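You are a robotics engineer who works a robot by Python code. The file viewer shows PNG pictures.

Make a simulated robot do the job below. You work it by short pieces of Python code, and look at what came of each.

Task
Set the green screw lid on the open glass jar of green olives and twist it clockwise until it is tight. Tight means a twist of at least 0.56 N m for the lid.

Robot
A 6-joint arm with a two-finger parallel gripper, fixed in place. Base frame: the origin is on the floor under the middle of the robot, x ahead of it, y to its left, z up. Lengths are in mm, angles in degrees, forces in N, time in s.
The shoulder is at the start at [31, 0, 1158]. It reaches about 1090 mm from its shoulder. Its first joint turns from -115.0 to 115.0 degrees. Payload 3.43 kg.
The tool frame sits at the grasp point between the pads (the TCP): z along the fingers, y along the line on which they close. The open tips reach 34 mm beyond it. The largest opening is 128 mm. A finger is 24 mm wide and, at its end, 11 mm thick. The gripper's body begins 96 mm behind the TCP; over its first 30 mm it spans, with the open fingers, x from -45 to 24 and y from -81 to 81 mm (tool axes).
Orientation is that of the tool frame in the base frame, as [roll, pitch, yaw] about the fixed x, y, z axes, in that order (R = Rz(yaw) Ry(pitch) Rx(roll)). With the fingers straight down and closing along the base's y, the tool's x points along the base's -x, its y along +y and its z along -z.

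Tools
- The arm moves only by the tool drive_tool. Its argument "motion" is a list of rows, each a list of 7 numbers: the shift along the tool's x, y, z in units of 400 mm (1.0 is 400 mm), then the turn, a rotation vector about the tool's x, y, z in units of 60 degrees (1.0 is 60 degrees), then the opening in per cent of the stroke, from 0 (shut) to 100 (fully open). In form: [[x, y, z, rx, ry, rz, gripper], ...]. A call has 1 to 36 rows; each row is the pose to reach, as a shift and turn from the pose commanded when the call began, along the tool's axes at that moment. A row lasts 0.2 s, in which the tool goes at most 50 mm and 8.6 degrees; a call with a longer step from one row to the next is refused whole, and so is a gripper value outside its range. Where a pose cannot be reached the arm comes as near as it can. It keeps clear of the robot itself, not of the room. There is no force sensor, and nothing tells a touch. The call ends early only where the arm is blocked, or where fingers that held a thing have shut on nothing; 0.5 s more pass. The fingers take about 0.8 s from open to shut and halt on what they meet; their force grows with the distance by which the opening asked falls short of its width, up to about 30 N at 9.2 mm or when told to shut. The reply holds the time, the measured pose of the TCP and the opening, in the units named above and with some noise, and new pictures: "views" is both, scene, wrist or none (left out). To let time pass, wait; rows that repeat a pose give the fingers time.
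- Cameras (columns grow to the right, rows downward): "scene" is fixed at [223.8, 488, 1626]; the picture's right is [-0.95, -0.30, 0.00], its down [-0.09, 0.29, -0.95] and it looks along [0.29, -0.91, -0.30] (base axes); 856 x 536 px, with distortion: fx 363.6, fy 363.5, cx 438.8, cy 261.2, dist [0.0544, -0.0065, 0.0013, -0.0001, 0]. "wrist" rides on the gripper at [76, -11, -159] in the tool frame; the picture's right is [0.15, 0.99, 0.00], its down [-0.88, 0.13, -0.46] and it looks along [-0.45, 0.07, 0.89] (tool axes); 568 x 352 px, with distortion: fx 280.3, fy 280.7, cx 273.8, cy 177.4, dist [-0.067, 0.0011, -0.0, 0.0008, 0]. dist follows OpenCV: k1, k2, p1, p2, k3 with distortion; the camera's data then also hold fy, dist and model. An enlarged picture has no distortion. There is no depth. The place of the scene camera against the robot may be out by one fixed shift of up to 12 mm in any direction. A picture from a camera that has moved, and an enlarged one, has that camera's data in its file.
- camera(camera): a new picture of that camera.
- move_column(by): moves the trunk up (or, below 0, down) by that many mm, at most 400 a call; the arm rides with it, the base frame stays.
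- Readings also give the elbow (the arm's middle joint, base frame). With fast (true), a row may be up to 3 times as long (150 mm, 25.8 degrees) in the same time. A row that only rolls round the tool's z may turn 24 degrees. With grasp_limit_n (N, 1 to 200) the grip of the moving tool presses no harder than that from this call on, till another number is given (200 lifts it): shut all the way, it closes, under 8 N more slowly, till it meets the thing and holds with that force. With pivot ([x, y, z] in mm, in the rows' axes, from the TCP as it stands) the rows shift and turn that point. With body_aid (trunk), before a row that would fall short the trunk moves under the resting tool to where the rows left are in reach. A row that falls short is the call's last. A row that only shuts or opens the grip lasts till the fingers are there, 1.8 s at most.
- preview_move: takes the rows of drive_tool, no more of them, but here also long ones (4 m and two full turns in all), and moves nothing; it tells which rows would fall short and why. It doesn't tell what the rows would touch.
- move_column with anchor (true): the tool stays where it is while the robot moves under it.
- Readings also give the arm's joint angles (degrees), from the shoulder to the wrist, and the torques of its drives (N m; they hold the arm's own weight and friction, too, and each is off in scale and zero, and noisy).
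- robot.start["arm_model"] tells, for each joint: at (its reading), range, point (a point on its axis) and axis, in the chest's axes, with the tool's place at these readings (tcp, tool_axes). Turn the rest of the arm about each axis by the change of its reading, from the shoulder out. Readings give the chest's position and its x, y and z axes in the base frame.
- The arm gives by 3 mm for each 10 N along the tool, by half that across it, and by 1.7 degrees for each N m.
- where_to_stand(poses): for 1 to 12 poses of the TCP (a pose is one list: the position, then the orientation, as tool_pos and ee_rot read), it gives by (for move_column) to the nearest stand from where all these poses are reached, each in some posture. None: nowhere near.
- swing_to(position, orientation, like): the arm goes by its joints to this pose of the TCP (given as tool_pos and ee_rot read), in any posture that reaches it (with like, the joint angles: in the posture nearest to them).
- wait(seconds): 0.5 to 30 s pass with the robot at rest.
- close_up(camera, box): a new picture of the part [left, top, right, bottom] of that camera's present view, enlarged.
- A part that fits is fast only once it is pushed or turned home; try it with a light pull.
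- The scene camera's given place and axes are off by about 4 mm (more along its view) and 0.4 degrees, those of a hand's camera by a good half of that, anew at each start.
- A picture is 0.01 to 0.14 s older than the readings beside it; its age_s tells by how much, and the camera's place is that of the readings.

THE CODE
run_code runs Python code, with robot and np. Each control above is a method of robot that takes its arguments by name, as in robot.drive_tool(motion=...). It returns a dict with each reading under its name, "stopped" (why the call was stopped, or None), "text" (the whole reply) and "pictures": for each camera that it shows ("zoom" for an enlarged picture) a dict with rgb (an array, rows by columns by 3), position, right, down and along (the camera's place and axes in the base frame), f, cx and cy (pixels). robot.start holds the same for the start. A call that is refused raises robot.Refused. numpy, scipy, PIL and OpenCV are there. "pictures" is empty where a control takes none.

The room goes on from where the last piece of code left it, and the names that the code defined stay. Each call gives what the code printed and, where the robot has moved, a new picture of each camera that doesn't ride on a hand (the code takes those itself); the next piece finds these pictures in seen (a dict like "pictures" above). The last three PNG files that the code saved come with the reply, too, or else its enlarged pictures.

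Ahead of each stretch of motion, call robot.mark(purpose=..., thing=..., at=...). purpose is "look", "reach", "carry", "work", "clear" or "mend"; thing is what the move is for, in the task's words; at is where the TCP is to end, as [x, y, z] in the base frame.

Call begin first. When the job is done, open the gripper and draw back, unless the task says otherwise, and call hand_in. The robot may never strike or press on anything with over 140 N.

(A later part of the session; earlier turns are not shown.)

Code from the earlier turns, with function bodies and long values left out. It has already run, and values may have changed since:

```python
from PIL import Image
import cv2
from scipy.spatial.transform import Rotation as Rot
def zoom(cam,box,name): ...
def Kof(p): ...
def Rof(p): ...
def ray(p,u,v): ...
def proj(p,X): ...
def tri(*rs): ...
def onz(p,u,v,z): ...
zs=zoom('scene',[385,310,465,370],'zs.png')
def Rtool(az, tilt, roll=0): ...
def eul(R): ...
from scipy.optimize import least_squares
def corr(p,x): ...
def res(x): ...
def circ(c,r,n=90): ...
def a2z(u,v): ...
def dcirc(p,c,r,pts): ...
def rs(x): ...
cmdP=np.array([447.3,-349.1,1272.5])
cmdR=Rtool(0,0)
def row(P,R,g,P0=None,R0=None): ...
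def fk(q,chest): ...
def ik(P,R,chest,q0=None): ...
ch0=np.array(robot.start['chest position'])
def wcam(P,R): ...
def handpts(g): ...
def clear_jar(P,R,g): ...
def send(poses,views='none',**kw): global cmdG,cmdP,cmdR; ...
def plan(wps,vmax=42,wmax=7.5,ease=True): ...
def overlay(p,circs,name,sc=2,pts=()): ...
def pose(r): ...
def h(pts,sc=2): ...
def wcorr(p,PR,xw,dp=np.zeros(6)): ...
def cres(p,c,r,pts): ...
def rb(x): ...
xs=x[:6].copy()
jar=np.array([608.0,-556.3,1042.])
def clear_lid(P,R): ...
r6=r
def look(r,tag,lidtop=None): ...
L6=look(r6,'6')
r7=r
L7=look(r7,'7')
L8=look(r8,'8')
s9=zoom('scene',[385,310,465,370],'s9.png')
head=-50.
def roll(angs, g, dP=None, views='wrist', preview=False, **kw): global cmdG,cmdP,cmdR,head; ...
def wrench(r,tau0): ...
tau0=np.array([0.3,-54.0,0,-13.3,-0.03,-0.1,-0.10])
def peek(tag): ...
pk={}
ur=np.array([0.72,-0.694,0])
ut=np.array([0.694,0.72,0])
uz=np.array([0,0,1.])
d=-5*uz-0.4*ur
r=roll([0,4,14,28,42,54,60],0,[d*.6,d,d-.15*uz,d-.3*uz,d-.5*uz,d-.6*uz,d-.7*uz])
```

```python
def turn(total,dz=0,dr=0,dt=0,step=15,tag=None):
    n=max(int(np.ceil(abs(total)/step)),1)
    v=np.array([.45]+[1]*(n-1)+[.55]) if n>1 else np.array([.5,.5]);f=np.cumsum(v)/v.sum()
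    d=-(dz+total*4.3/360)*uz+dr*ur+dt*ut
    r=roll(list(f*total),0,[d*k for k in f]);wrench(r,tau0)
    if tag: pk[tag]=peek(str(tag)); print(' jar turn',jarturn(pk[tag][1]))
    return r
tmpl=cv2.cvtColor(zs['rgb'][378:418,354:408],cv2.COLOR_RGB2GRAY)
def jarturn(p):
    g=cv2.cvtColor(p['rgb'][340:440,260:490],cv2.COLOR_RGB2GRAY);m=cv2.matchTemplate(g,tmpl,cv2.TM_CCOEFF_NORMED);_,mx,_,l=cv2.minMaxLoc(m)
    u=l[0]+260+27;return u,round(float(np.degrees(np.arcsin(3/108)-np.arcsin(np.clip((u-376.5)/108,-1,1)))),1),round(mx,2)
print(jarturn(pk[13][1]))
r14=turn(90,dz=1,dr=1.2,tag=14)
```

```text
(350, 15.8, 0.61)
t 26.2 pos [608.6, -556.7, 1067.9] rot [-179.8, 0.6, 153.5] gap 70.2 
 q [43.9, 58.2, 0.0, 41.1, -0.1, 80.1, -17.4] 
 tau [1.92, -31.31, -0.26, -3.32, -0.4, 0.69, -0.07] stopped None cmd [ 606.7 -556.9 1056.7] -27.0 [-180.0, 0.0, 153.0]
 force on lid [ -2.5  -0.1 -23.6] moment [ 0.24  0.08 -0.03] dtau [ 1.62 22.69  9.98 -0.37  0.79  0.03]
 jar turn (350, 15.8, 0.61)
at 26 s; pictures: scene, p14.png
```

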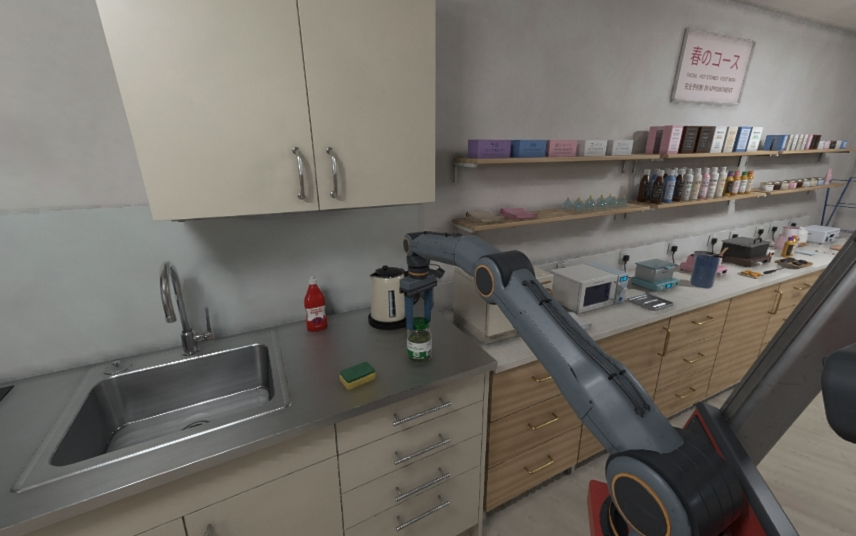

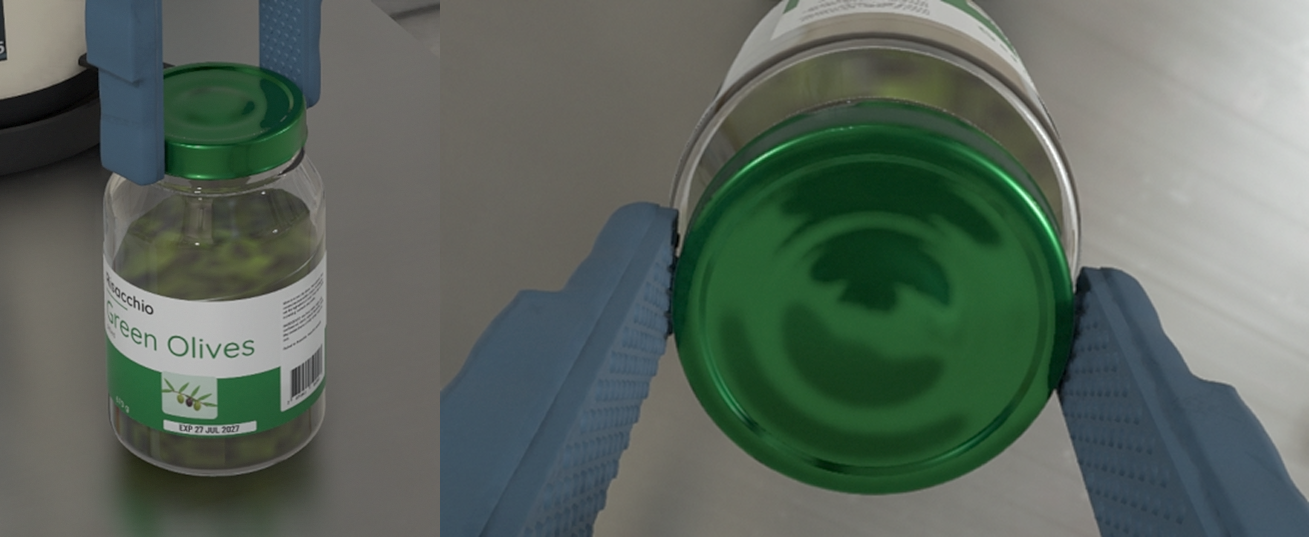

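```python
r=turn(36,dz=4,dr=0.3,dt=0.5,tag=15)
```

```text
t 27.3 pos [609.2, -555.3, 1064.1] rot [179.8, 0.3, 117.7] gap 70.1 
 q [44.0, 58.4, 0.0, 41.1, 0.2, 80.1, 18.2] 
 tau [2.61, -30.21, -0.18, -3.84, -0.34, 0.53, 0.04] stopped None cmd [ 607.3 -556.7 1052.3] -63.0 [180.0, 0.0, 117.0]
 force on lid [ -2.3  -1.  -23.5] moment [ 0.45 -0.   -0.14] dtau [ 2.31 23.79  9.46 -0.31  0.63  0.14]
 jar turn (334, 24.8, 0.45)
at 27 s; pictures: scene, p15.png
```

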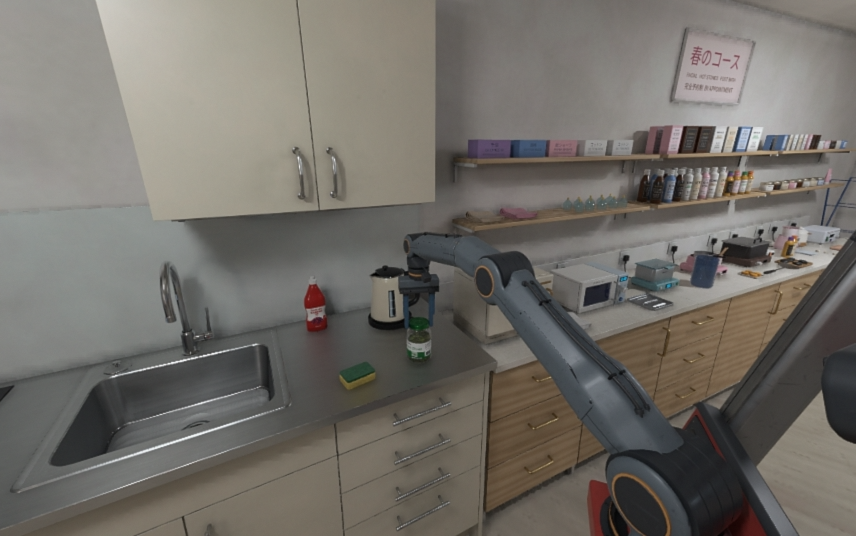

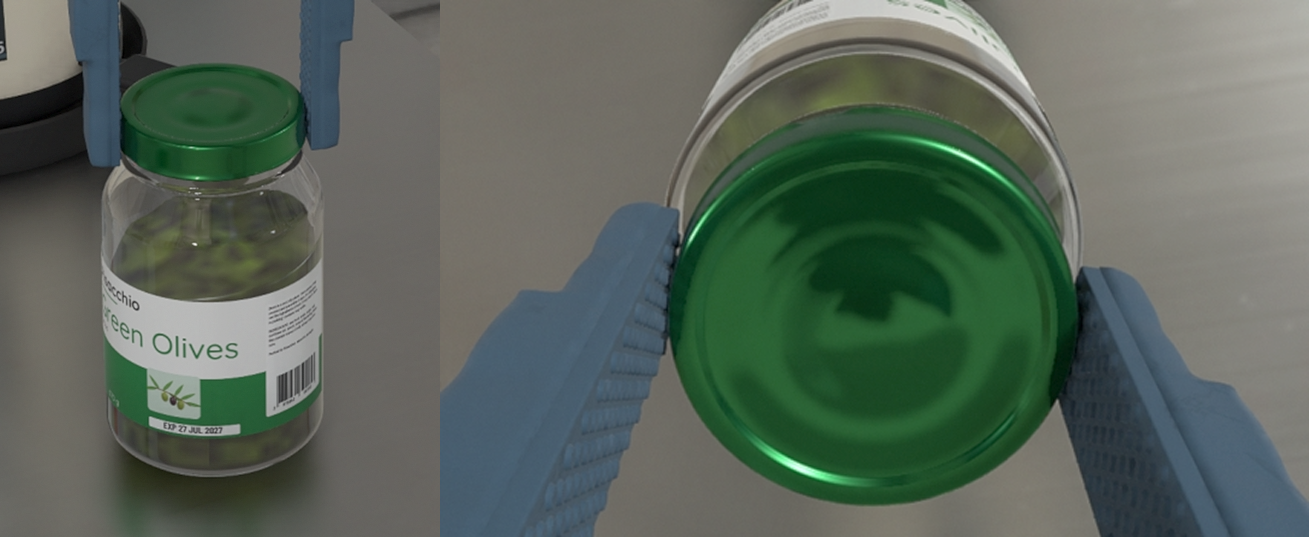

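```python
r=turn(4,dz=-0.5,dr=0.3,dt=0.4,tag=16)
```

```text
t 27.9 pos [609.0, -555.4, 1062.8] rot [179.7, 0.3, 113.5] gap 70.1 
 q [43.9, 58.6, 0.0, 40.9, 0.1, 80.2, 22.6] 
 tau [1.16, -32.11, -0.51, -5.69, -0.53, 0.18, 0.07] stopped None cmd [ 607.8 -556.6 1052.7] -67.0 [180.0, 0.0, 113.0]
 force on lid [ -0.4  -1.1 -20.4] moment [ 0.1   0.4  -0.17] dtau [ 0.86 21.89  7.61 -0.5   0.28  0.17]
 jar turn (324, 30.7, 0.39)
at 28 s; pictures: scene, p16.png
```

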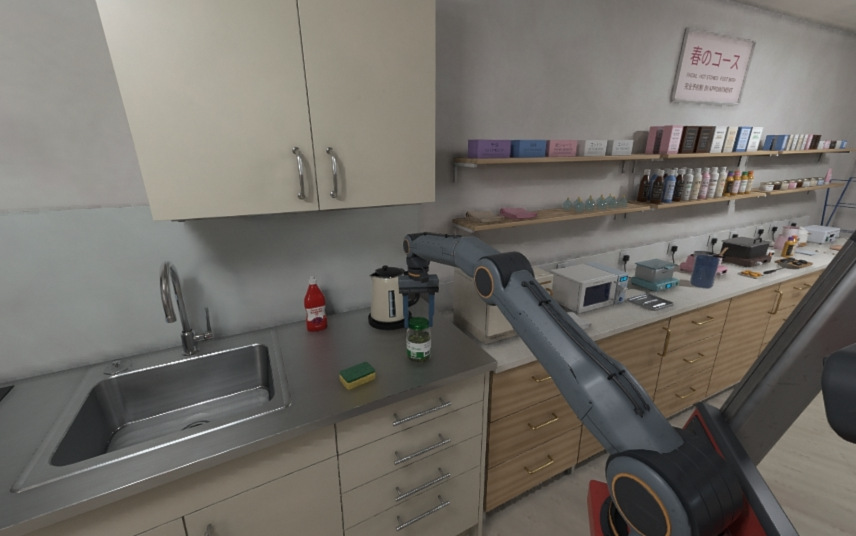

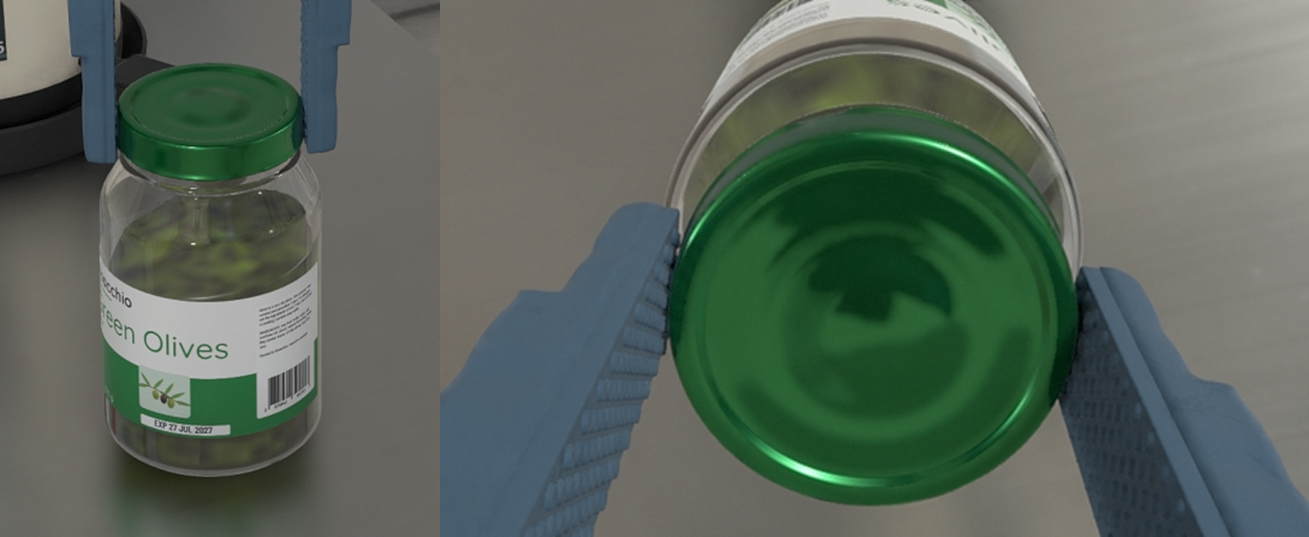

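```python
for i in range(3):
    r=robot.wait(seconds=0.5);print(r['time'],r['tool_pos'],r['ee_rot'],r['joint angles'],r['joint torques'],r['chest position']);wrench(r,tau0)
zz=zoom('scene',[400,310,440,340],'zz.png')
Image.fromarray(np.clip(255*(zz['rgb']/255.)**0.7,0,255).astype(np.uint8)).save('zz.png')
ww=robot.camera(camera='wrist')['pictures']['wrist'];Image.fromarray(cv2.resize(ww['rgb'],None,fx=2,fy=2)).save('ww.png')
```

```text
28.4 [609.0, -555.4, 1062.8] [179.7, 0.3, 113.5] [43.9, 58.6, 0.0, 40.8, 0.1, 80.2, 22.6] [1.92, -33.29, -0.12, -4.6, -0.41, -0.35, 0.07] [29.7, -0.2, 1157.4]
 force on lid [  0.   -2.4 -22.8] moment [ 0.17  0.07 -0.17] dtau [ 1.62 20.71  8.7  -0.38 -0.25  0.17]
28.9 [609.0, -555.4, 1062.8] [179.8, 0.3, 113.4] [43.9, 58.6, 0.0, 40.8, 0.1, 80.2, 22.7] [1.66, -32.97, 0.11, -4.97, -0.5, -0.34, 0.04] [29.7, -0.2, 1157.4]
 force on lid [  0.2  -2.4 -22.3] moment [ 0.11  0.19 -0.14] dtau [ 1.36 21.03  8.33 -0.47 -0.24  0.14]
29.4 [609.0, -555.4, 1062.8] [179.8, 0.3, 113.4] [43.9, 58.6, 0.0, 40.8, 0.1, 80.2, 22.7] [1.72, -32.89, -0.36, -4.97, -0.53, -0.22, 0.01] [29.7, -0.2, 1157.4]
 force on lid [ -0.1  -2.2 -22.1] moment [ 0.13  0.19 -0.11] dtau [ 1.42 21.11  8.33 -0.5  -0.12  0.11]
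at 29 s; pictures: scene, zz.png, ww.png
```

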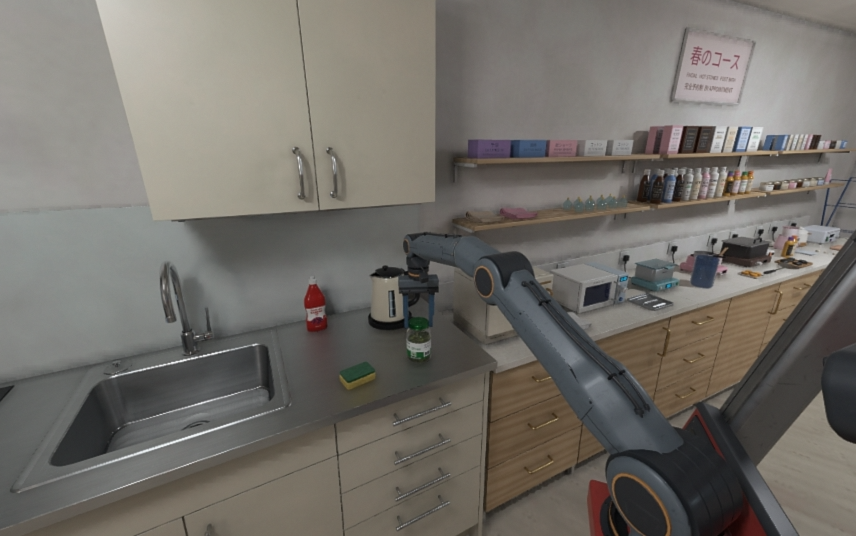

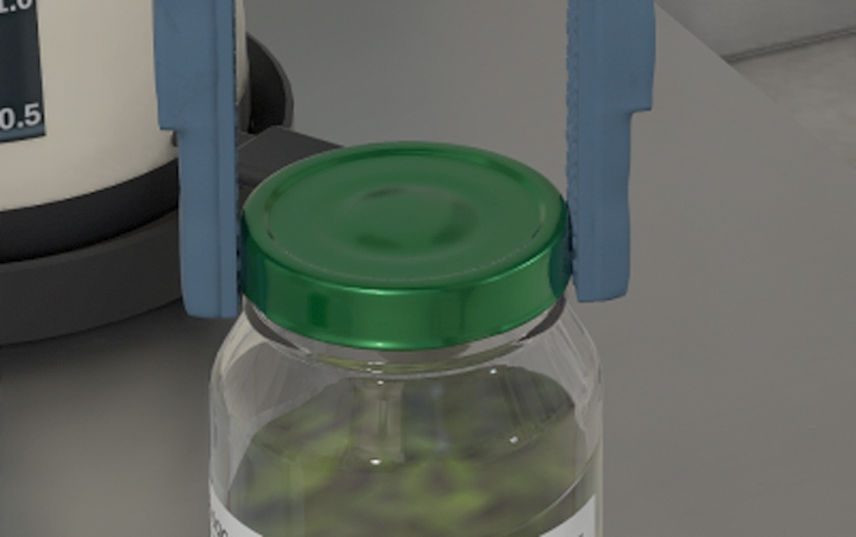

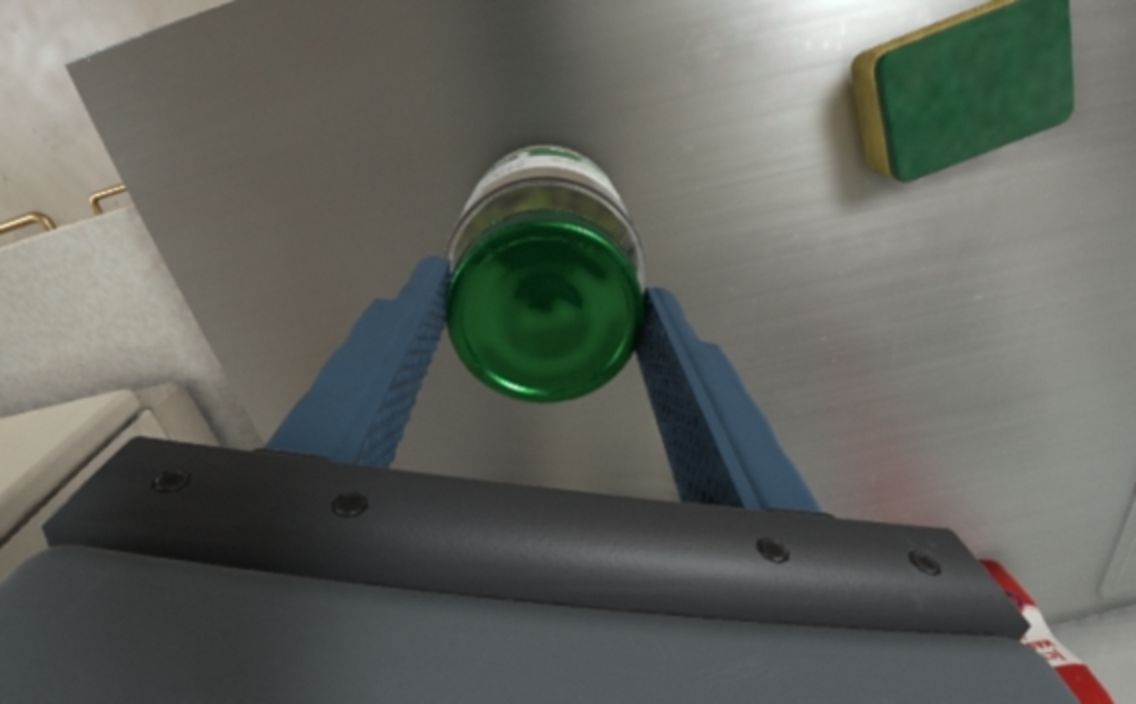

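```python
robot.mark(purpose='mend',thing='glass jar of green olives',at=[609.,-555.5,1063.])
up=9.7*uz
r=roll([0,0,-6,-17,-28,-33],0,[up*.55,up,up,up,up,up]);wrench(r,tau0)
pk[17]=peek('17');print(jarturn(pk[17][1]))
robot.mark(purpose='reach',thing='green screw lid',at=[609.,-555.5,1081.])
r=roll([0,0,0,0,0],[64,64,64,64,42],[0*uz,6*uz,17*uz,24*uz,24*uz]);r18=r;wrench(r,tau0)
pk[18]=peek('18');print(jarturn(pk[18][1]))
```

```text
t 30.9 pos [609.3, -556.2, 1062.5] rot [179.8, 0.2, 146.1] gap 70.1 
 q [44.0, 58.8, 0.0, 40.3, 0.1, 80.7, -9.9] 
 tau [1.32, -50.51, -0.4, -11.78, -0.35, 0.18, -0.16] stopped None cmd [ 607.8 -556.6 1062.4] -34.0 [-180.0, 0.0, 146.0]
 force on lid [-1.5 -0.4 -3.3] moment [0.07 0.   0.06] dtau [ 1.02  3.49  1.52 -0.32  0.28 -0.06]
(387, -4.0, 0.91)
t 33.2 pos [607.9, -558.5, 1086.0] rot [-179.9, 0.0, 146.0] gap 54.3 
 q [44.0, 58.7, 0.0, 37.3, -0.1, 83.9, -10.0] 
 tau [0.14, -53.71, -0.09, -13.51, -0.11, 0.0, -0.13] stopped None cmd [ 607.8 -556.6 1086.4] -34.0 [-180.0, 0.0, 146.0]
 force on lid [-0.1  0.2  0.4] moment [-0.04  0.09  0.03] dtau [-0.16  0.29 -0.21 -0.08  0.1  -0.03]
(387, -4.0, 0.89)
at 33 s; pictures: scene, p17.png, p18.png
```

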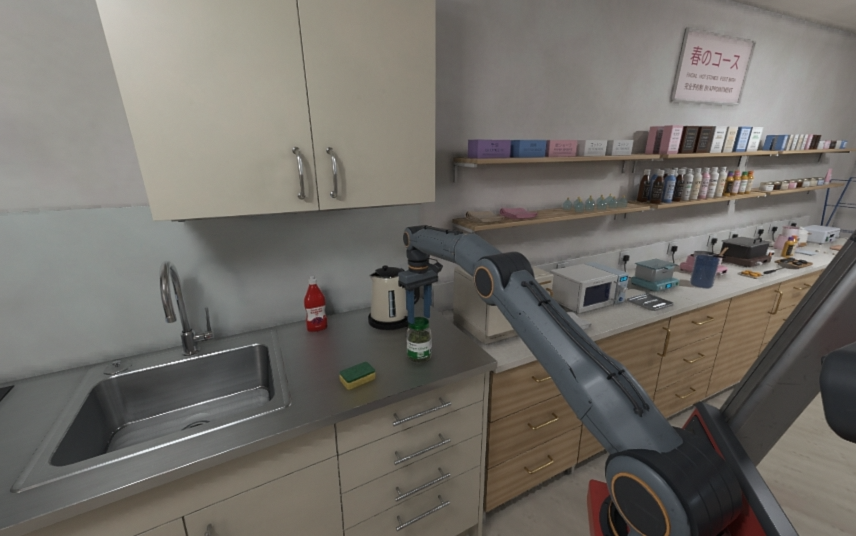

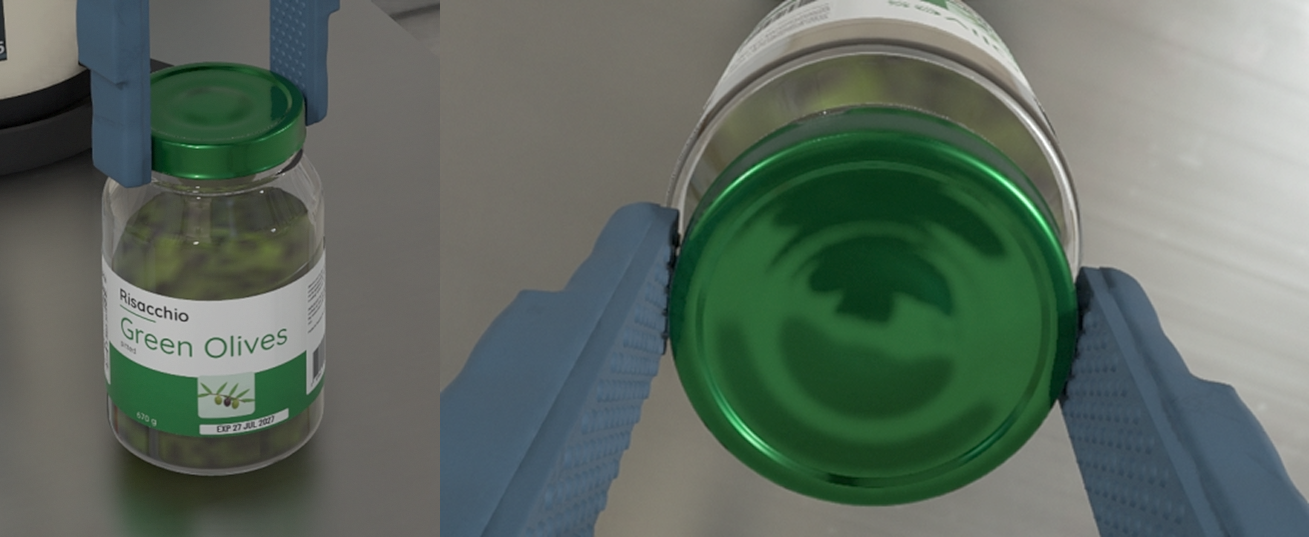

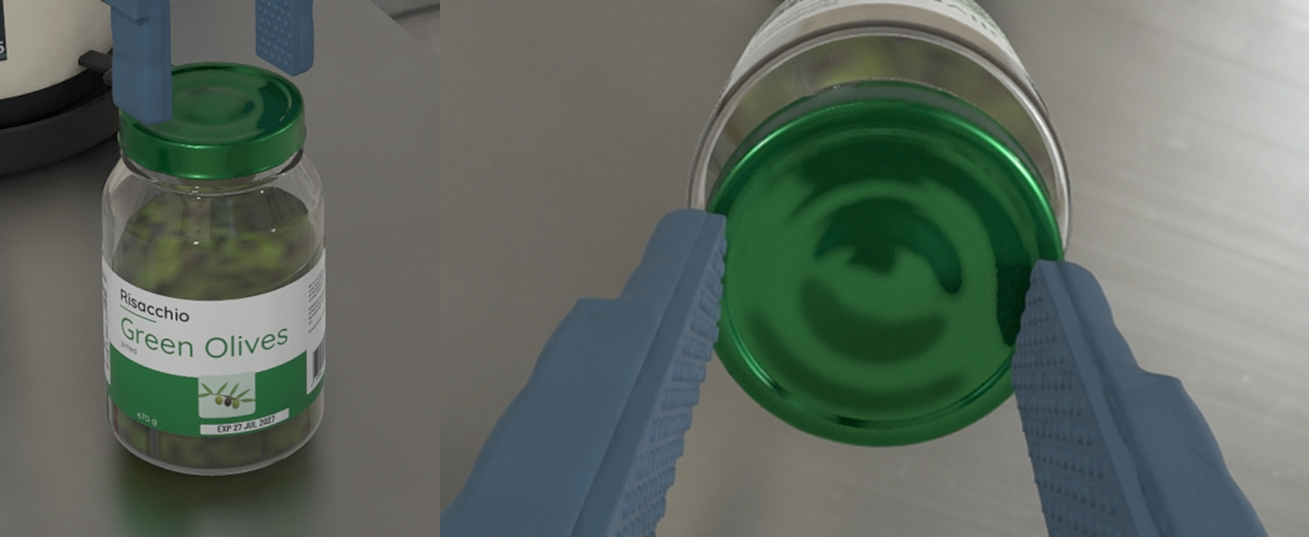

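```python
robot.mark(purpose='work',thing='green screw lid',at=[609.,-556.,1080.])
def fz(r):
    t=np.array(r['joint torques'])-tau0;print('  Fz by J2 %.0f, by J4 %.0f; sag %.1f; yaw lag %.2f; J7 %.2f'%(t[1]/.8,(t[3]-t[5])/.424,r['tool_pos'][2]-cmdP[2],(r['ee_rot'][2]-head)%360-180,t[6]))
d=-20*uz+0.9*ut
r=roll([0]*5,42,[-3*uz+.9*ut,-6*uz+.9*ut,-10*uz+.9*ut,-15*uz+.9*ut,d]);wrench(r,tau0);fz(r);print(r['text'])
pk[19]=peek('19');print(jarturn(pk[19][1]))
```

```text
t 34.4 pos [608.2, -555.8, 1079.9] rot [-179.9, 0.4, 146.0] gap 54.3 
 q [43.9, 58.6, 0.0, 38.5, 0.0, 82.5, -9.9] 
 tau [0.2, -23.75, -0.14, -1.23, -0.2, -0.86, -0.1] stopped None cmd [ 608.4 -556.  1066.4] -34.0 [-180.0, 0.0, 146.0]
 force on lid [  2.8  -2.8 -32.8] moment [ 0.07  0.29 -0.  ] dtau [-0.1  30.25 12.07 -0.17 -0.76  0.  ]
  Fz by J2 38, by J4 30; sag 13.5; yaw lag 0.00; J7 0.00
time: 34.4
tool_pos: [608.2, -555.8, 1079.9]
ee_rot: [-179.9, 0.4, 146.0]
finger_gap: 54.3
joint angles: [43.9, 58.6, 0.0, 38.5, 0.0, 82.5, -9.9]
joint torques: [0.2, -23.75, -0.14, -1.23, -0.2, -0.86, -0.1]
elbow: [305.5, -263.8, 1342.8]
joints allow a turn about the tool's z of: [180.0, -160.0]
trunk travel left (down, up): [-673.0, 117.0]
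chest position: [30.1, 0.3, 1159.0]
chest axes: [[1.0, 0.0001, 0.0007], [-0.0001, 1.0, -0.0007], [-0.0007, 0.0007, 1.0]]
(387, -4.0, 0.89)
at 34 s; pictures: scene, p19.png
```

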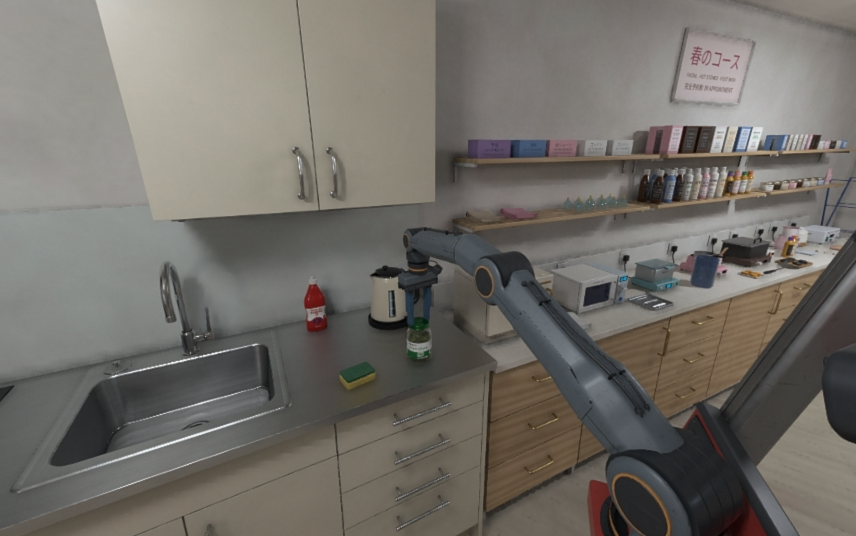

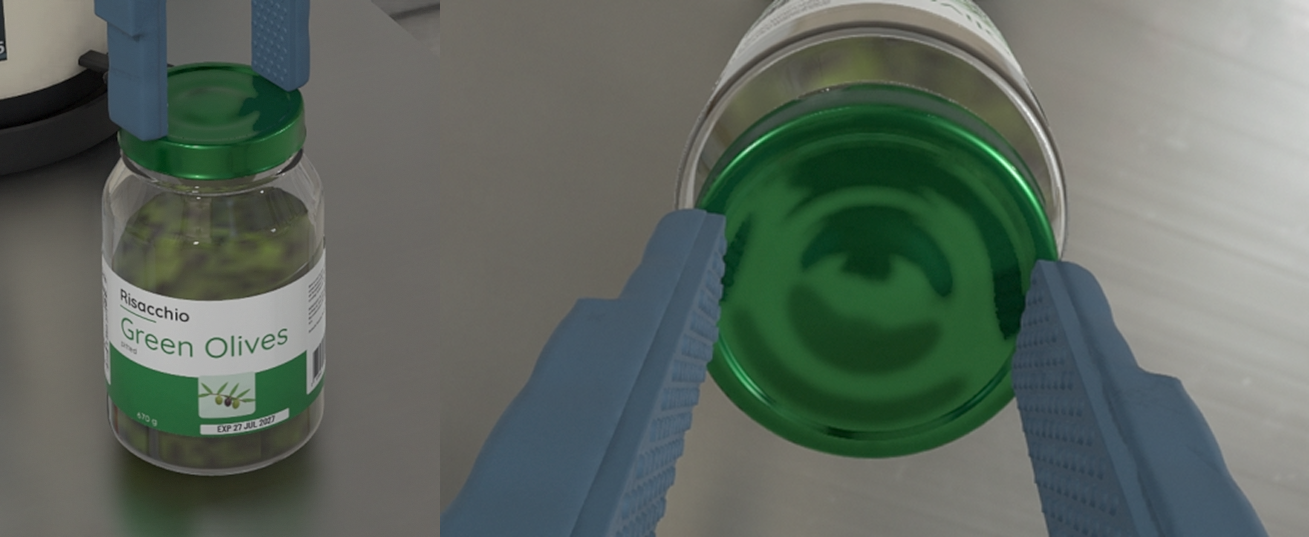

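```python
d=-12*uz-0.9*ur
r=roll([0]*3,42,[d/3,2*d/3,d]);wrench(r,tau0);fz(r);print(r['text'])
pk[20]=peek('20');print(jarturn(pk[20][1]))
if r['stopped'] is None and 55<(r['joint torques'][1]-tau0[1])/.8<90:
    r=roll([1.5,3.5,5],42);wrench(r,tau0);fz(r)
    pk[21]=peek('21');print(jarturn(pk[21][1]))
```

```text
t 35.2 pos [607.9, -555.6, 1079.8] rot [-179.9, 0.9, 145.9] gap 54.3 
 q [43.9, 58.0, 0.0, 39.8, 0.0, 81.4, -9.9] 
 tau [0.23, -2.93, -0.38, 8.98, -0.09, 1.17, -0.13] stopped None cmd [ 607.7 -555.4 1054.4] -34.0 [-180.0, 0.0, 146.0]
 force on lid [ -1.5   1.4 -53.8] moment [0.29 0.37 0.03] dtau [-7.000e-02  5.107e+01  2.228e+01 -6.000e-02  1.270e+00 -3.000e-02]
  Fz by J2 64, by J4 50; sag 25.4; yaw lag -0.10; J7 -0.03
time: 35.2
tool_pos: [607.9, -555.6, 1079.8]
ee_rot: [-179.9, 0.9, 145.9]
finger_gap: 54.3
joint angles: [43.9, 58.0, 0.0, 39.8, 0.0, 81.4, -9.9]
joint torques: [0.23, -2.93, -0.38, 8.98, -0.09, 1.17, -0.13]
elbow: [304.0, -262.4, 1345.0]
joints allow a turn about the tool's z of: [180.0, -160.0]
trunk travel left (down, up): [-673.0, 117.0]
chest position: [29.9, 0.6, 1159.0]
chest axes: [[1.0, 0.0, 0.0011], [0.0, 1.0, -0.0009], [-0.0011, 0.0009, 1.0]]
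(387, -4.0, 0.89)
t 36.1 pos [607.7, -555.7, 1079.7] rot [-179.9, 0.7, 141.7] gap 54.3 
 q [43.9, 58.2, 0.0, 39.3, 0.0, 81.8, -5.7] 
 tau [-1.49, -0.35, -0.31, 9.59, 0.53, 0.8, 0.22] stopped None cmd [ 607.7 -555.4 1054.4] -39.0 [-180.0, 0.0, 141.0]
 force on lid [  1.2   2.2 -56.4] moment [ 0.24  0.46 -0.32] dtau [-1.79 53.65 22.89  0.56  0.9   0.32]
  Fz by J2 67, by J4 52; sag 25.3; yaw lag 0.70; J7 0.32
(387, -4.0, 0.93)
at 36 s; pictures: scene, p20.png, p21.png
```

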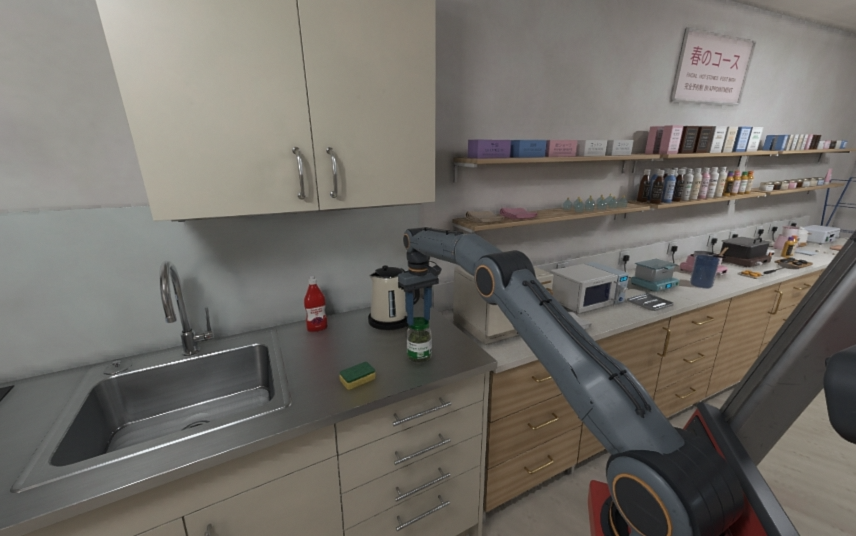

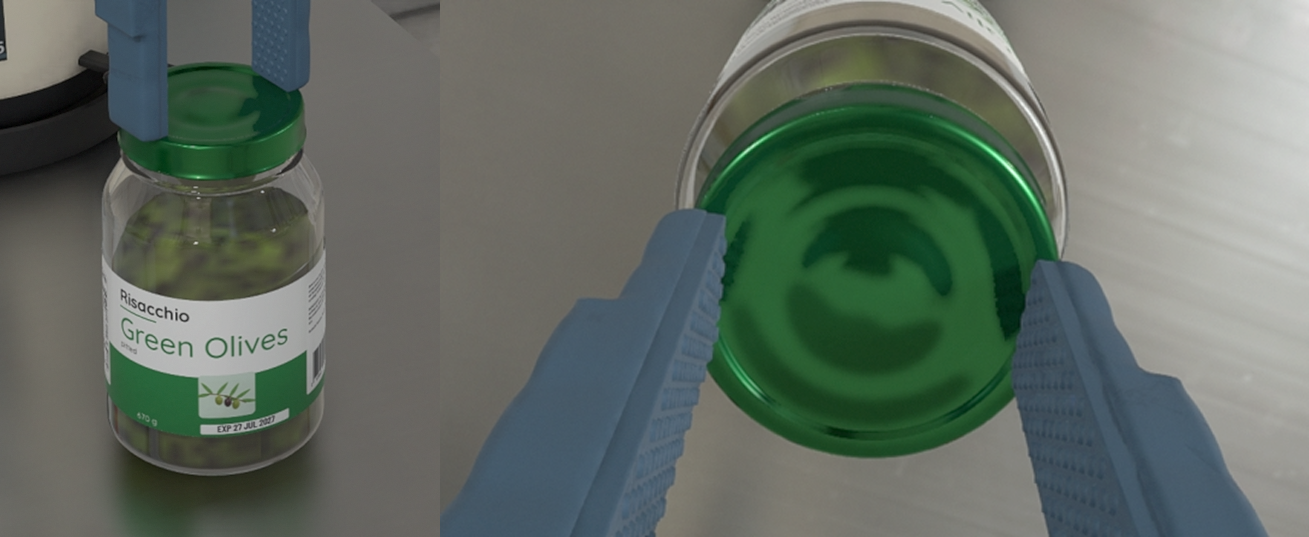

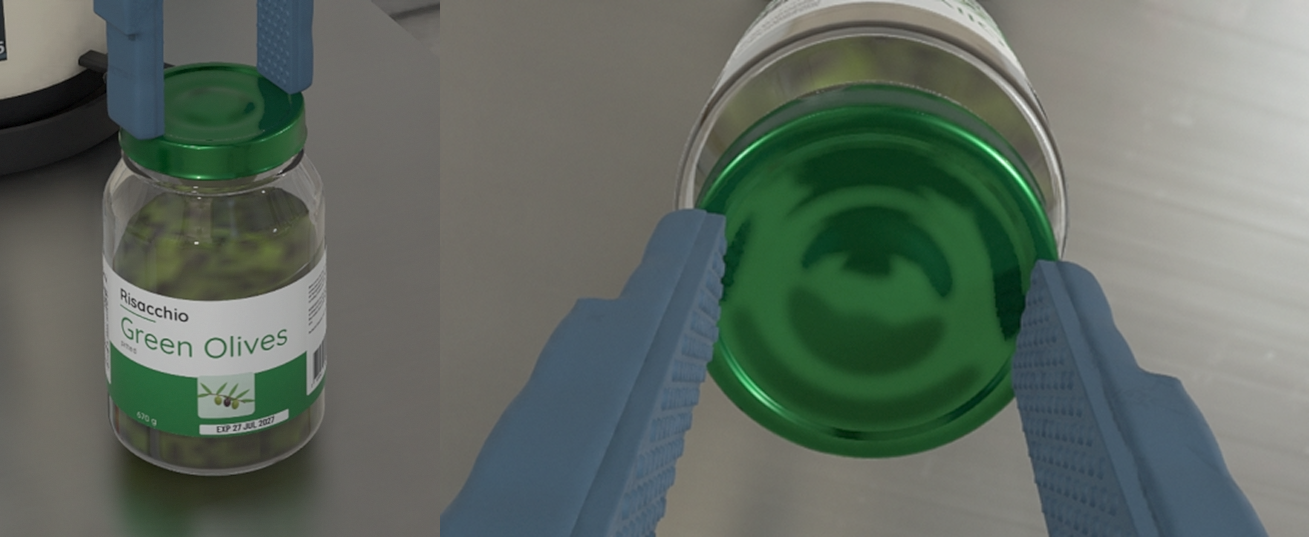

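```python
d=-7*uz
r=roll([0,0,1.5,3.5,5],42,[d/2,d,d,d,d]);wrench(r,tau0);fz(r);print(r['text'])
pk[22]=peek('22');print(jarturn(pk[22][1]))
```

```text
t 37.4 pos [606.5, -555.5, 1080.6] rot [-179.8, 1.0, 136.9] gap 54.3 
 q [43.8, 57.9, 0.0, 40.0, -0.2, 81.2, -0.7] 
 tau [-1.32, 13.85, 0.04, 15.63, 0.69, 0.55, 0.2] stopped None cmd [ 607.7 -555.4 1047.4] -44.0 [-180.0, 0.0, 136.0]
 force on lid [  2.4   0.9 -72.3] moment [ 0.4   0.46 -0.3 ] dtau [-1.62 67.85 28.93  0.72  0.65  0.3 ]
  Fz by J2 85, by J4 67; sag 33.2; yaw lag 0.90; J7 0.30
time: 37.4
tool_pos: [606.5, -555.5, 1080.6]
ee_rot: [-179.8, 1.0, 136.9]
finger_gap: 54.3
joint angles: [43.8, 57.9, 0.0, 40.0, -0.2, 81.2, -0.7]
joint torques: [-1.32, 13.85, 0.04, 15.63, 0.69, 0.55, 0.2]
elbow: [302.2, -264.6, 1345.4]
joints allow a turn about the tool's z of: [170.0, -170.0]
trunk travel left (down, up): [-673.0, 117.0]
chest position: [28.3, 1.2, 1158.3]
chest axes: [[1.0, -0.0002, 0.0016], [0.0002, 1.0, -0.0013], [-0.0016, 0.0013, 1.0]]
(385, -2.9, 0.95)
at 37 s; pictures: scene, p22.png
```

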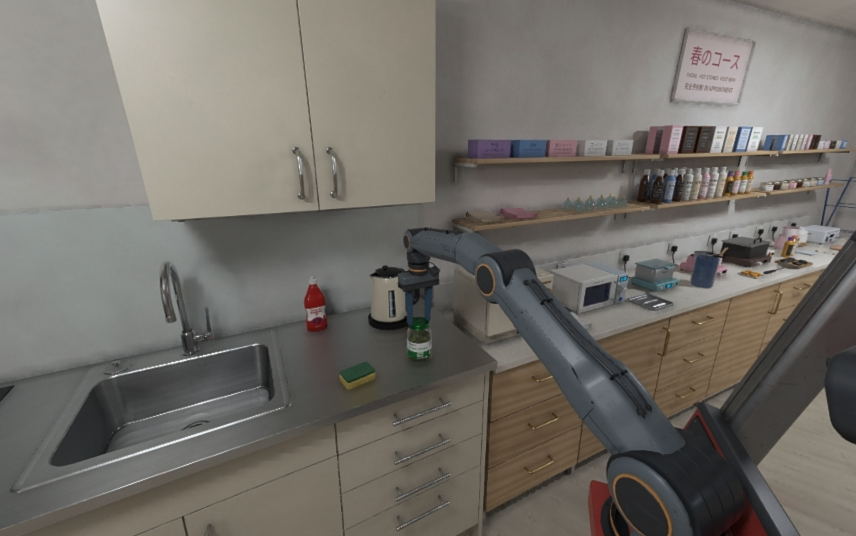

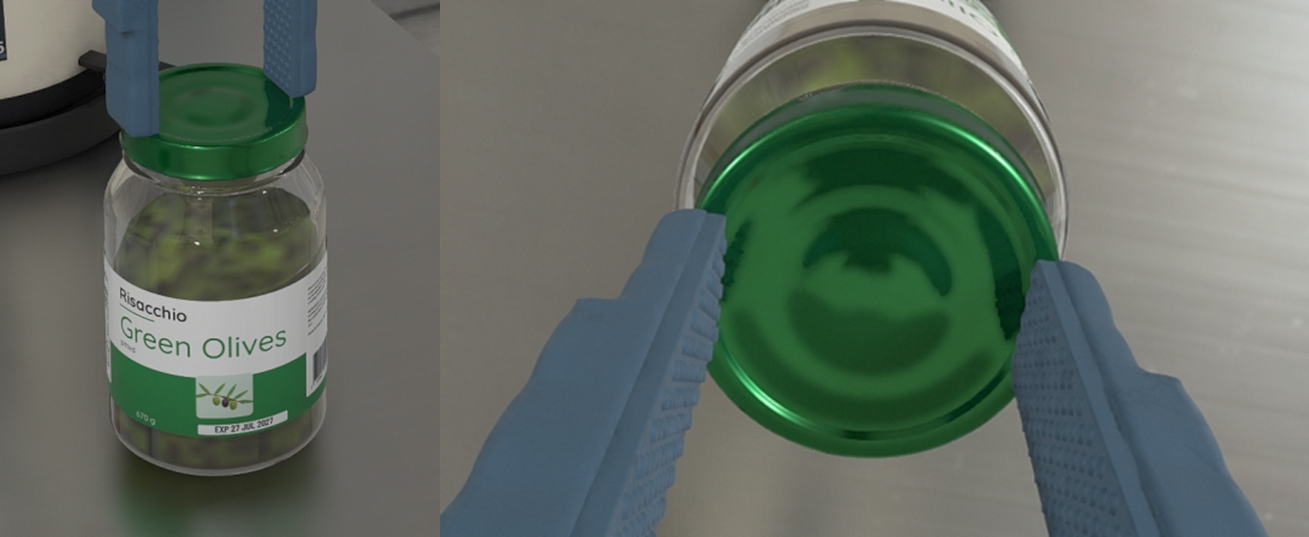

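```python
from scipy.ndimage import map_coordinates,gaussian_filter
Cs=corr(zs,xs)
a_face=np.arctan2(Cs['position'][1]-jar[1],Cs['position'][0]-jar[0])
AA,ZZ=np.meshgrid(np.radians(np.arange(-50,66,.6)),np.arange(924,984,.6))
def gray(p,s=1.0): 
    g=gaussian_filter(p['rgb'].astype(float).mean(2),s);return g
def unwrap(g,x):
    a=a_face+AA-np.radians(x[0]);X=np.c_[(jar[0]+x[1]+41.6*np.cos(a)).ravel(),(jar[1]+x[2]+41.6*np.sin(a)).ravel(),ZZ.ravel()]
    uv=proj(Cs,X);v=map_coordinates(g,[uv[:,1],uv[:,0]],order=1);return (v-v.mean())/v.std()
def jarpose(p,a0):
    x=np.array([a0,0,0.])
    for s_ in (3,1):
        ref=unwrap(gray(zs,s_),[0,0,0]);g=gray(p,s_)
        s=least_squares(lambda x:unwrap(g,x-100)-ref,x+100,diff_step=5e-4);x=s.x-100
    return x.round(2),round(float(np.std(s.fun)),2)
for k in (13,14,15,16,17,18,19,20,21,22): print(k,jarpose(pk[k][1],jarturn(pk[k][1])[1]))
for i in range(3):
    r=robot.wait(seconds=0.5);print(r['time'],r['tool_pos'],r['ee_rot'],r['joint angles'],r['joint torques']);fz(r)
pk[23]=peek('23');print(jarpose(pk[23][1],-3))
```

```text
13 (array([15.34,  0.8 ,  0.3 ]), 0.1)
14 (array([15.34,  0.84,  0.28]), 0.1)
15 (array([22.92,  1.48,  0.93]), 0.16)
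16 (array([27.03,  2.31,  0.98]), 0.2)
17 (array([-4.61,  1.18, -0.2 ]), 0.05)
18 (array([-4.89,  1.16, -0.2 ]), 0.05)
19 (array([-4.89,  1.16, -0.2 ]), 0.05)
20 (array([-4.91,  1.14, -0.12]), 0.06)
21 (array([-4.06,  0.81, -0.17]), 0.06)
22 (array([-2.6 ,  0.38, -0.08]), 0.04)
37.9 [606.5, -555.5, 1080.6] [-179.8, 0.9, 136.8] [43.8, 57.9, 0.0, 39.9, -0.2, 81.3, -0.6] [-1.94, 14.29, -0.1, 15.38, 0.65, 0.66, 0.19]
  Fz by J2 85, by J4 66; sag 33.2; yaw lag 0.80; J7 0.29
38.4 [606.5, -555.5, 1080.6] [-179.8, 0.9, 136.7] [43.8, 57.9, 0.0, 39.9, -0.2, 81.3, -0.5] [-2.24, 14.19, -0.09, 15.61, 0.68, 0.65, 0.12]
  Fz by J2 85, by J4 66; sag 33.2; yaw lag 0.70; J7 0.22
38.9 [606.5, -555.5, 1080.6] [-179.8, 0.9, 136.6] [43.8, 57.9, 0.0, 39.9, -0.2, 81.3, -0.4] [-2.0, 13.86, -0.36, 15.49, 0.68, 0.57, 0.13]
  Fz by J2 85, by J4 66; sag 33.2; yaw lag 0.60; J7 0.23
(array([-2.39,  0.37, -0.06]), 0.04)
at 39 s; pictures: scene, p23.png
```

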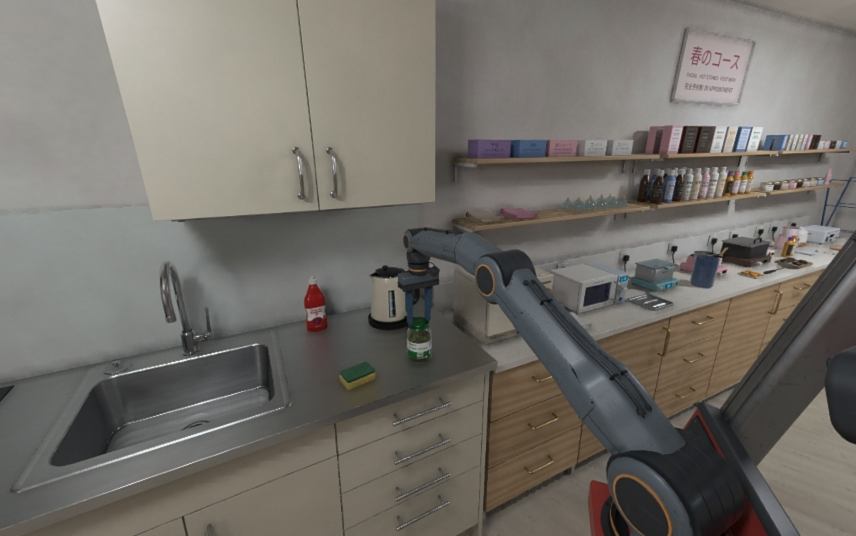

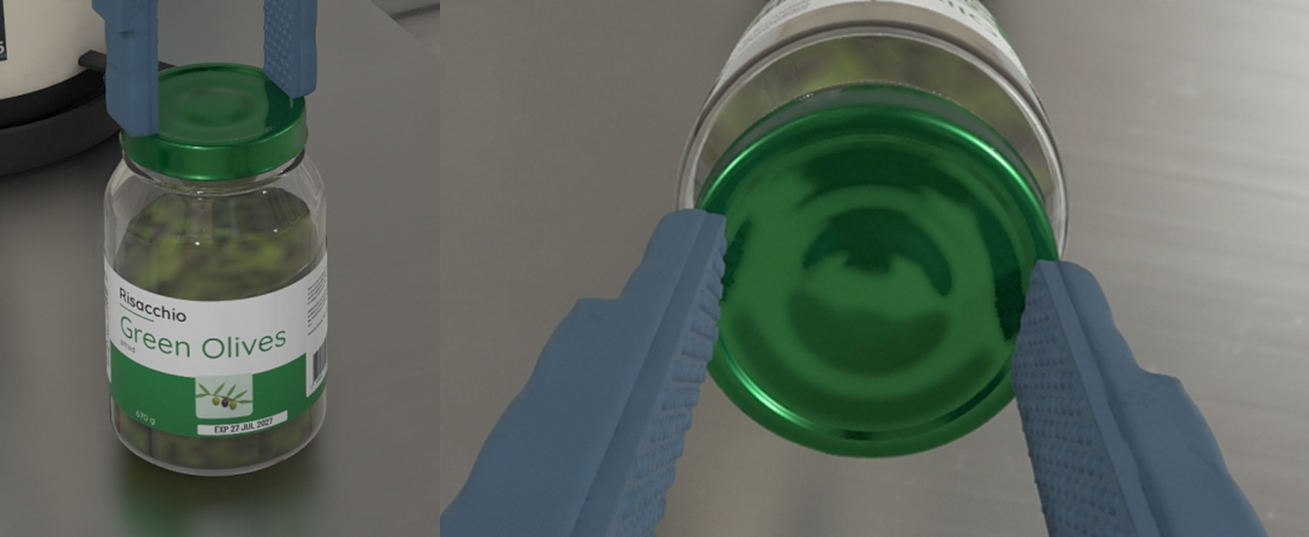

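```python
lean=0.
def twist(total,fr,dz=0,dr=0,dt=0,dlean=0,g=42,tag=None):
    global head,lean
    tip=cmdP+cmdR.apply([0,0,33.7]);ps=[]
    for i,f in enumerate(fr):
        k=min(1,(i+1)/2)
        R=Rot.from_rotvec(np.radians(lean+dlean*k)*ut)*Rtool(head-total*f,0)
        ps.append((tip+k*(-dz*uz+dr*ur+dt*ut)-R.apply([0,0,33.7]),R,g))
    r=send(ps,views='wrist');head-=total;lean+=dlean;wrench(r,tau0);fz(r)
    pk[tag]=peek(str(tag));print('jar',jarpose(pk[tag][1],jarturn(pk[tag][1])[1]))
    return r
r=twist(10,[.15,.45,.78,1],dlean=0.7,dr=-0.3,tag=24)
```

```text
time: 40.0
tool_pos: [607.0, -555.5, 1079.0]
ee_rot: [-179.9, 0.4, 127.3]
finger_gap: 54.1
joint angles: [43.8, 58.4, 0.0, 39.0, -0.2, 82.2, 8.9]
joint torques: [-1.96, 11.67, -0.12, 13.18, 1.1, -0.45, 0.32]
elbow: [303.4, -262.3, 1343.4]
joints allow a turn about the tool's z of: [160.0, -180.0]
trunk travel left (down, up): [-673.0, 117.0]
chest position: [28.2, 1.2, 1158.3]
chest axes: [[1.0, -0.0002, 0.0017], [0.0002, 1.0, -0.0013], [-0.0017, 0.0013, 1.0]]
stopped None cmd [ 607.8 -555.4 1047.4] [-179.88, -0.69, 126.0]
 force on lid [  5.3  -0.4 -69.3] moment [ 0.48  0.4  -0.42] dtau [-2.26 65.67 26.48  1.13 -0.35  0.42]
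  Fz by J2 82, by J4 63; sag 31.6; yaw lag 1.30; J7 0.42
jar (array([ 4.33, -0.66,  0.87]), 0.05)
at 40 s; pictures: scene, p24.png
```

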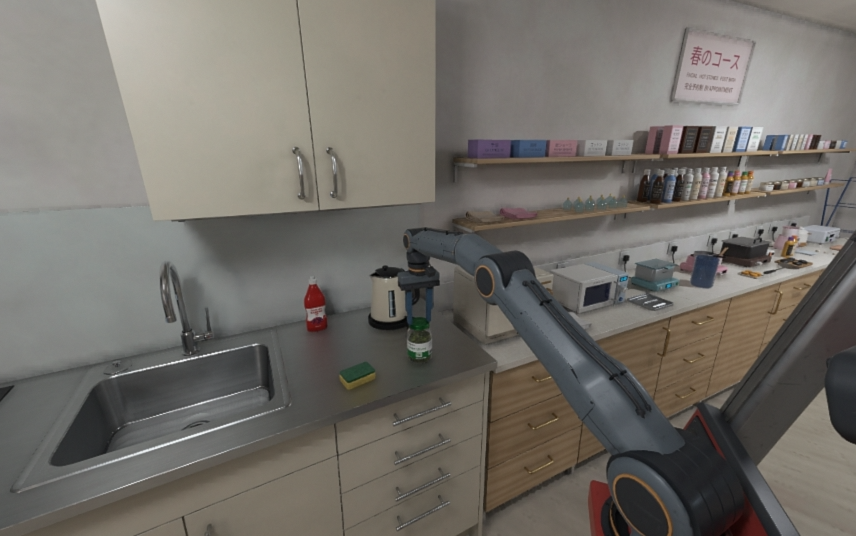

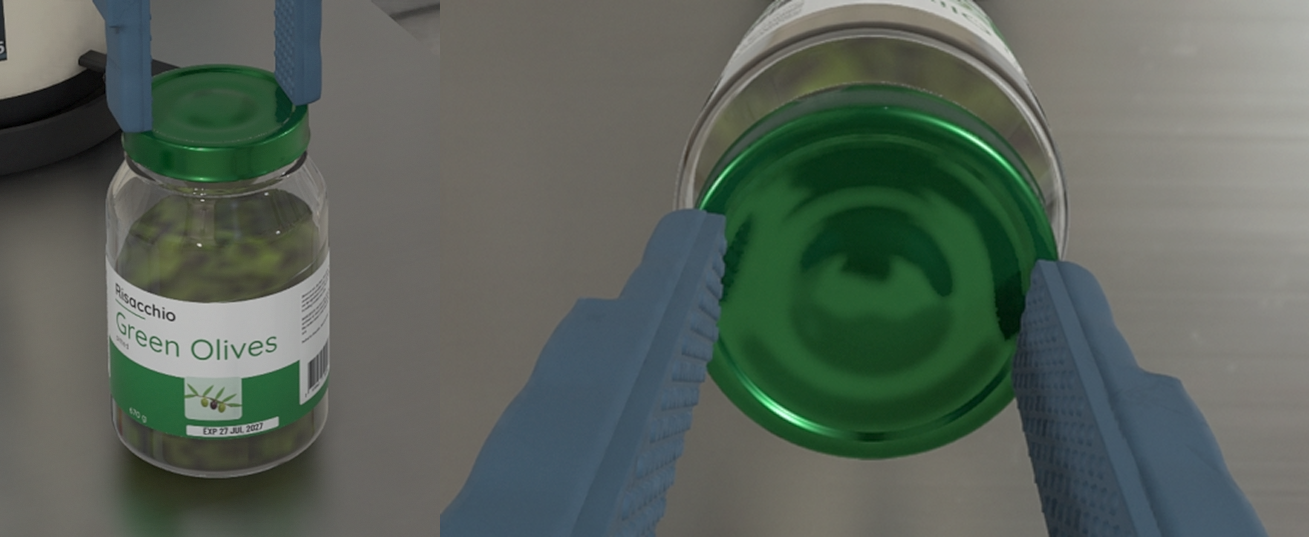

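```python
for nm,p,a in (('6',L6[2],0),('7',L7[2],0),('8',L8[2],15),('9',s9,15),('11',pk[11][1],15),('12',pk[12][1],15)): print(nm,jarpose(p,a))
qc,_=ik(cmdP,cmdR,ch0,r['joint angles']);print((qc-np.array(r['joint angles'])).round(2))
r=twist(0,[0,0],dr=2.2,tag=25)
```

```text
6 (array([ 0., -0.,  0.]), 0.01)
7 (array([ 0.  ,  0.1 , -0.19]), 0.02)
8 (array([15.23,  0.91,  0.28]), 0.1)
9 (array([15.24,  0.91,  0.28]), 0.1)
11 (array([15.26,  0.9 ,  0.27]), 0.11)
12 (array([15.24,  0.89,  0.29]), 0.1)
[ 0.05  1.34  0.    1.64  0.21 -1.87  1.25]
time: 40.7
tool_pos: [607.3, -555.7, 1079.0]
ee_rot: [-179.8, 0.0, 127.0]
finger_gap: 54.1
joint angles: [43.9, 59.2, 0.0, 37.5, -0.1, 83.4, 9.2]
joint torques: [-2.13, 11.71, -0.24, 11.24, 0.92, -3.17, 0.14]
elbow: [306.7, -264.2, 1338.5]
joints allow a turn about the tool's z of: [160.0, -180.0]
trunk travel left (down, up): [-673.0, 117.0]
chest position: [27.9, 1.5, 1158.3]
chest axes: [[1.0, 0.0, 0.0019], [0.0, 1.0, -0.0016], [-0.0019, 0.0016, 1.0]]
stopped None cmd [ 609.4 -557.  1047.4] [-179.88, -0.69, 126.0]
 force on lid [ 11.7  -6.7 -71. ] moment [ 0.38  0.43 -0.24] dtau [-2.43 65.71 24.54  0.95 -3.07  0.24]
  Fz by J2 82, by J4 65; sag 31.6; yaw lag 1.00; J7 0.24
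jar (array([ 4.82, -0.57,  0.98]), 0.05)
at 41 s; pictures: scene, p25.png
```

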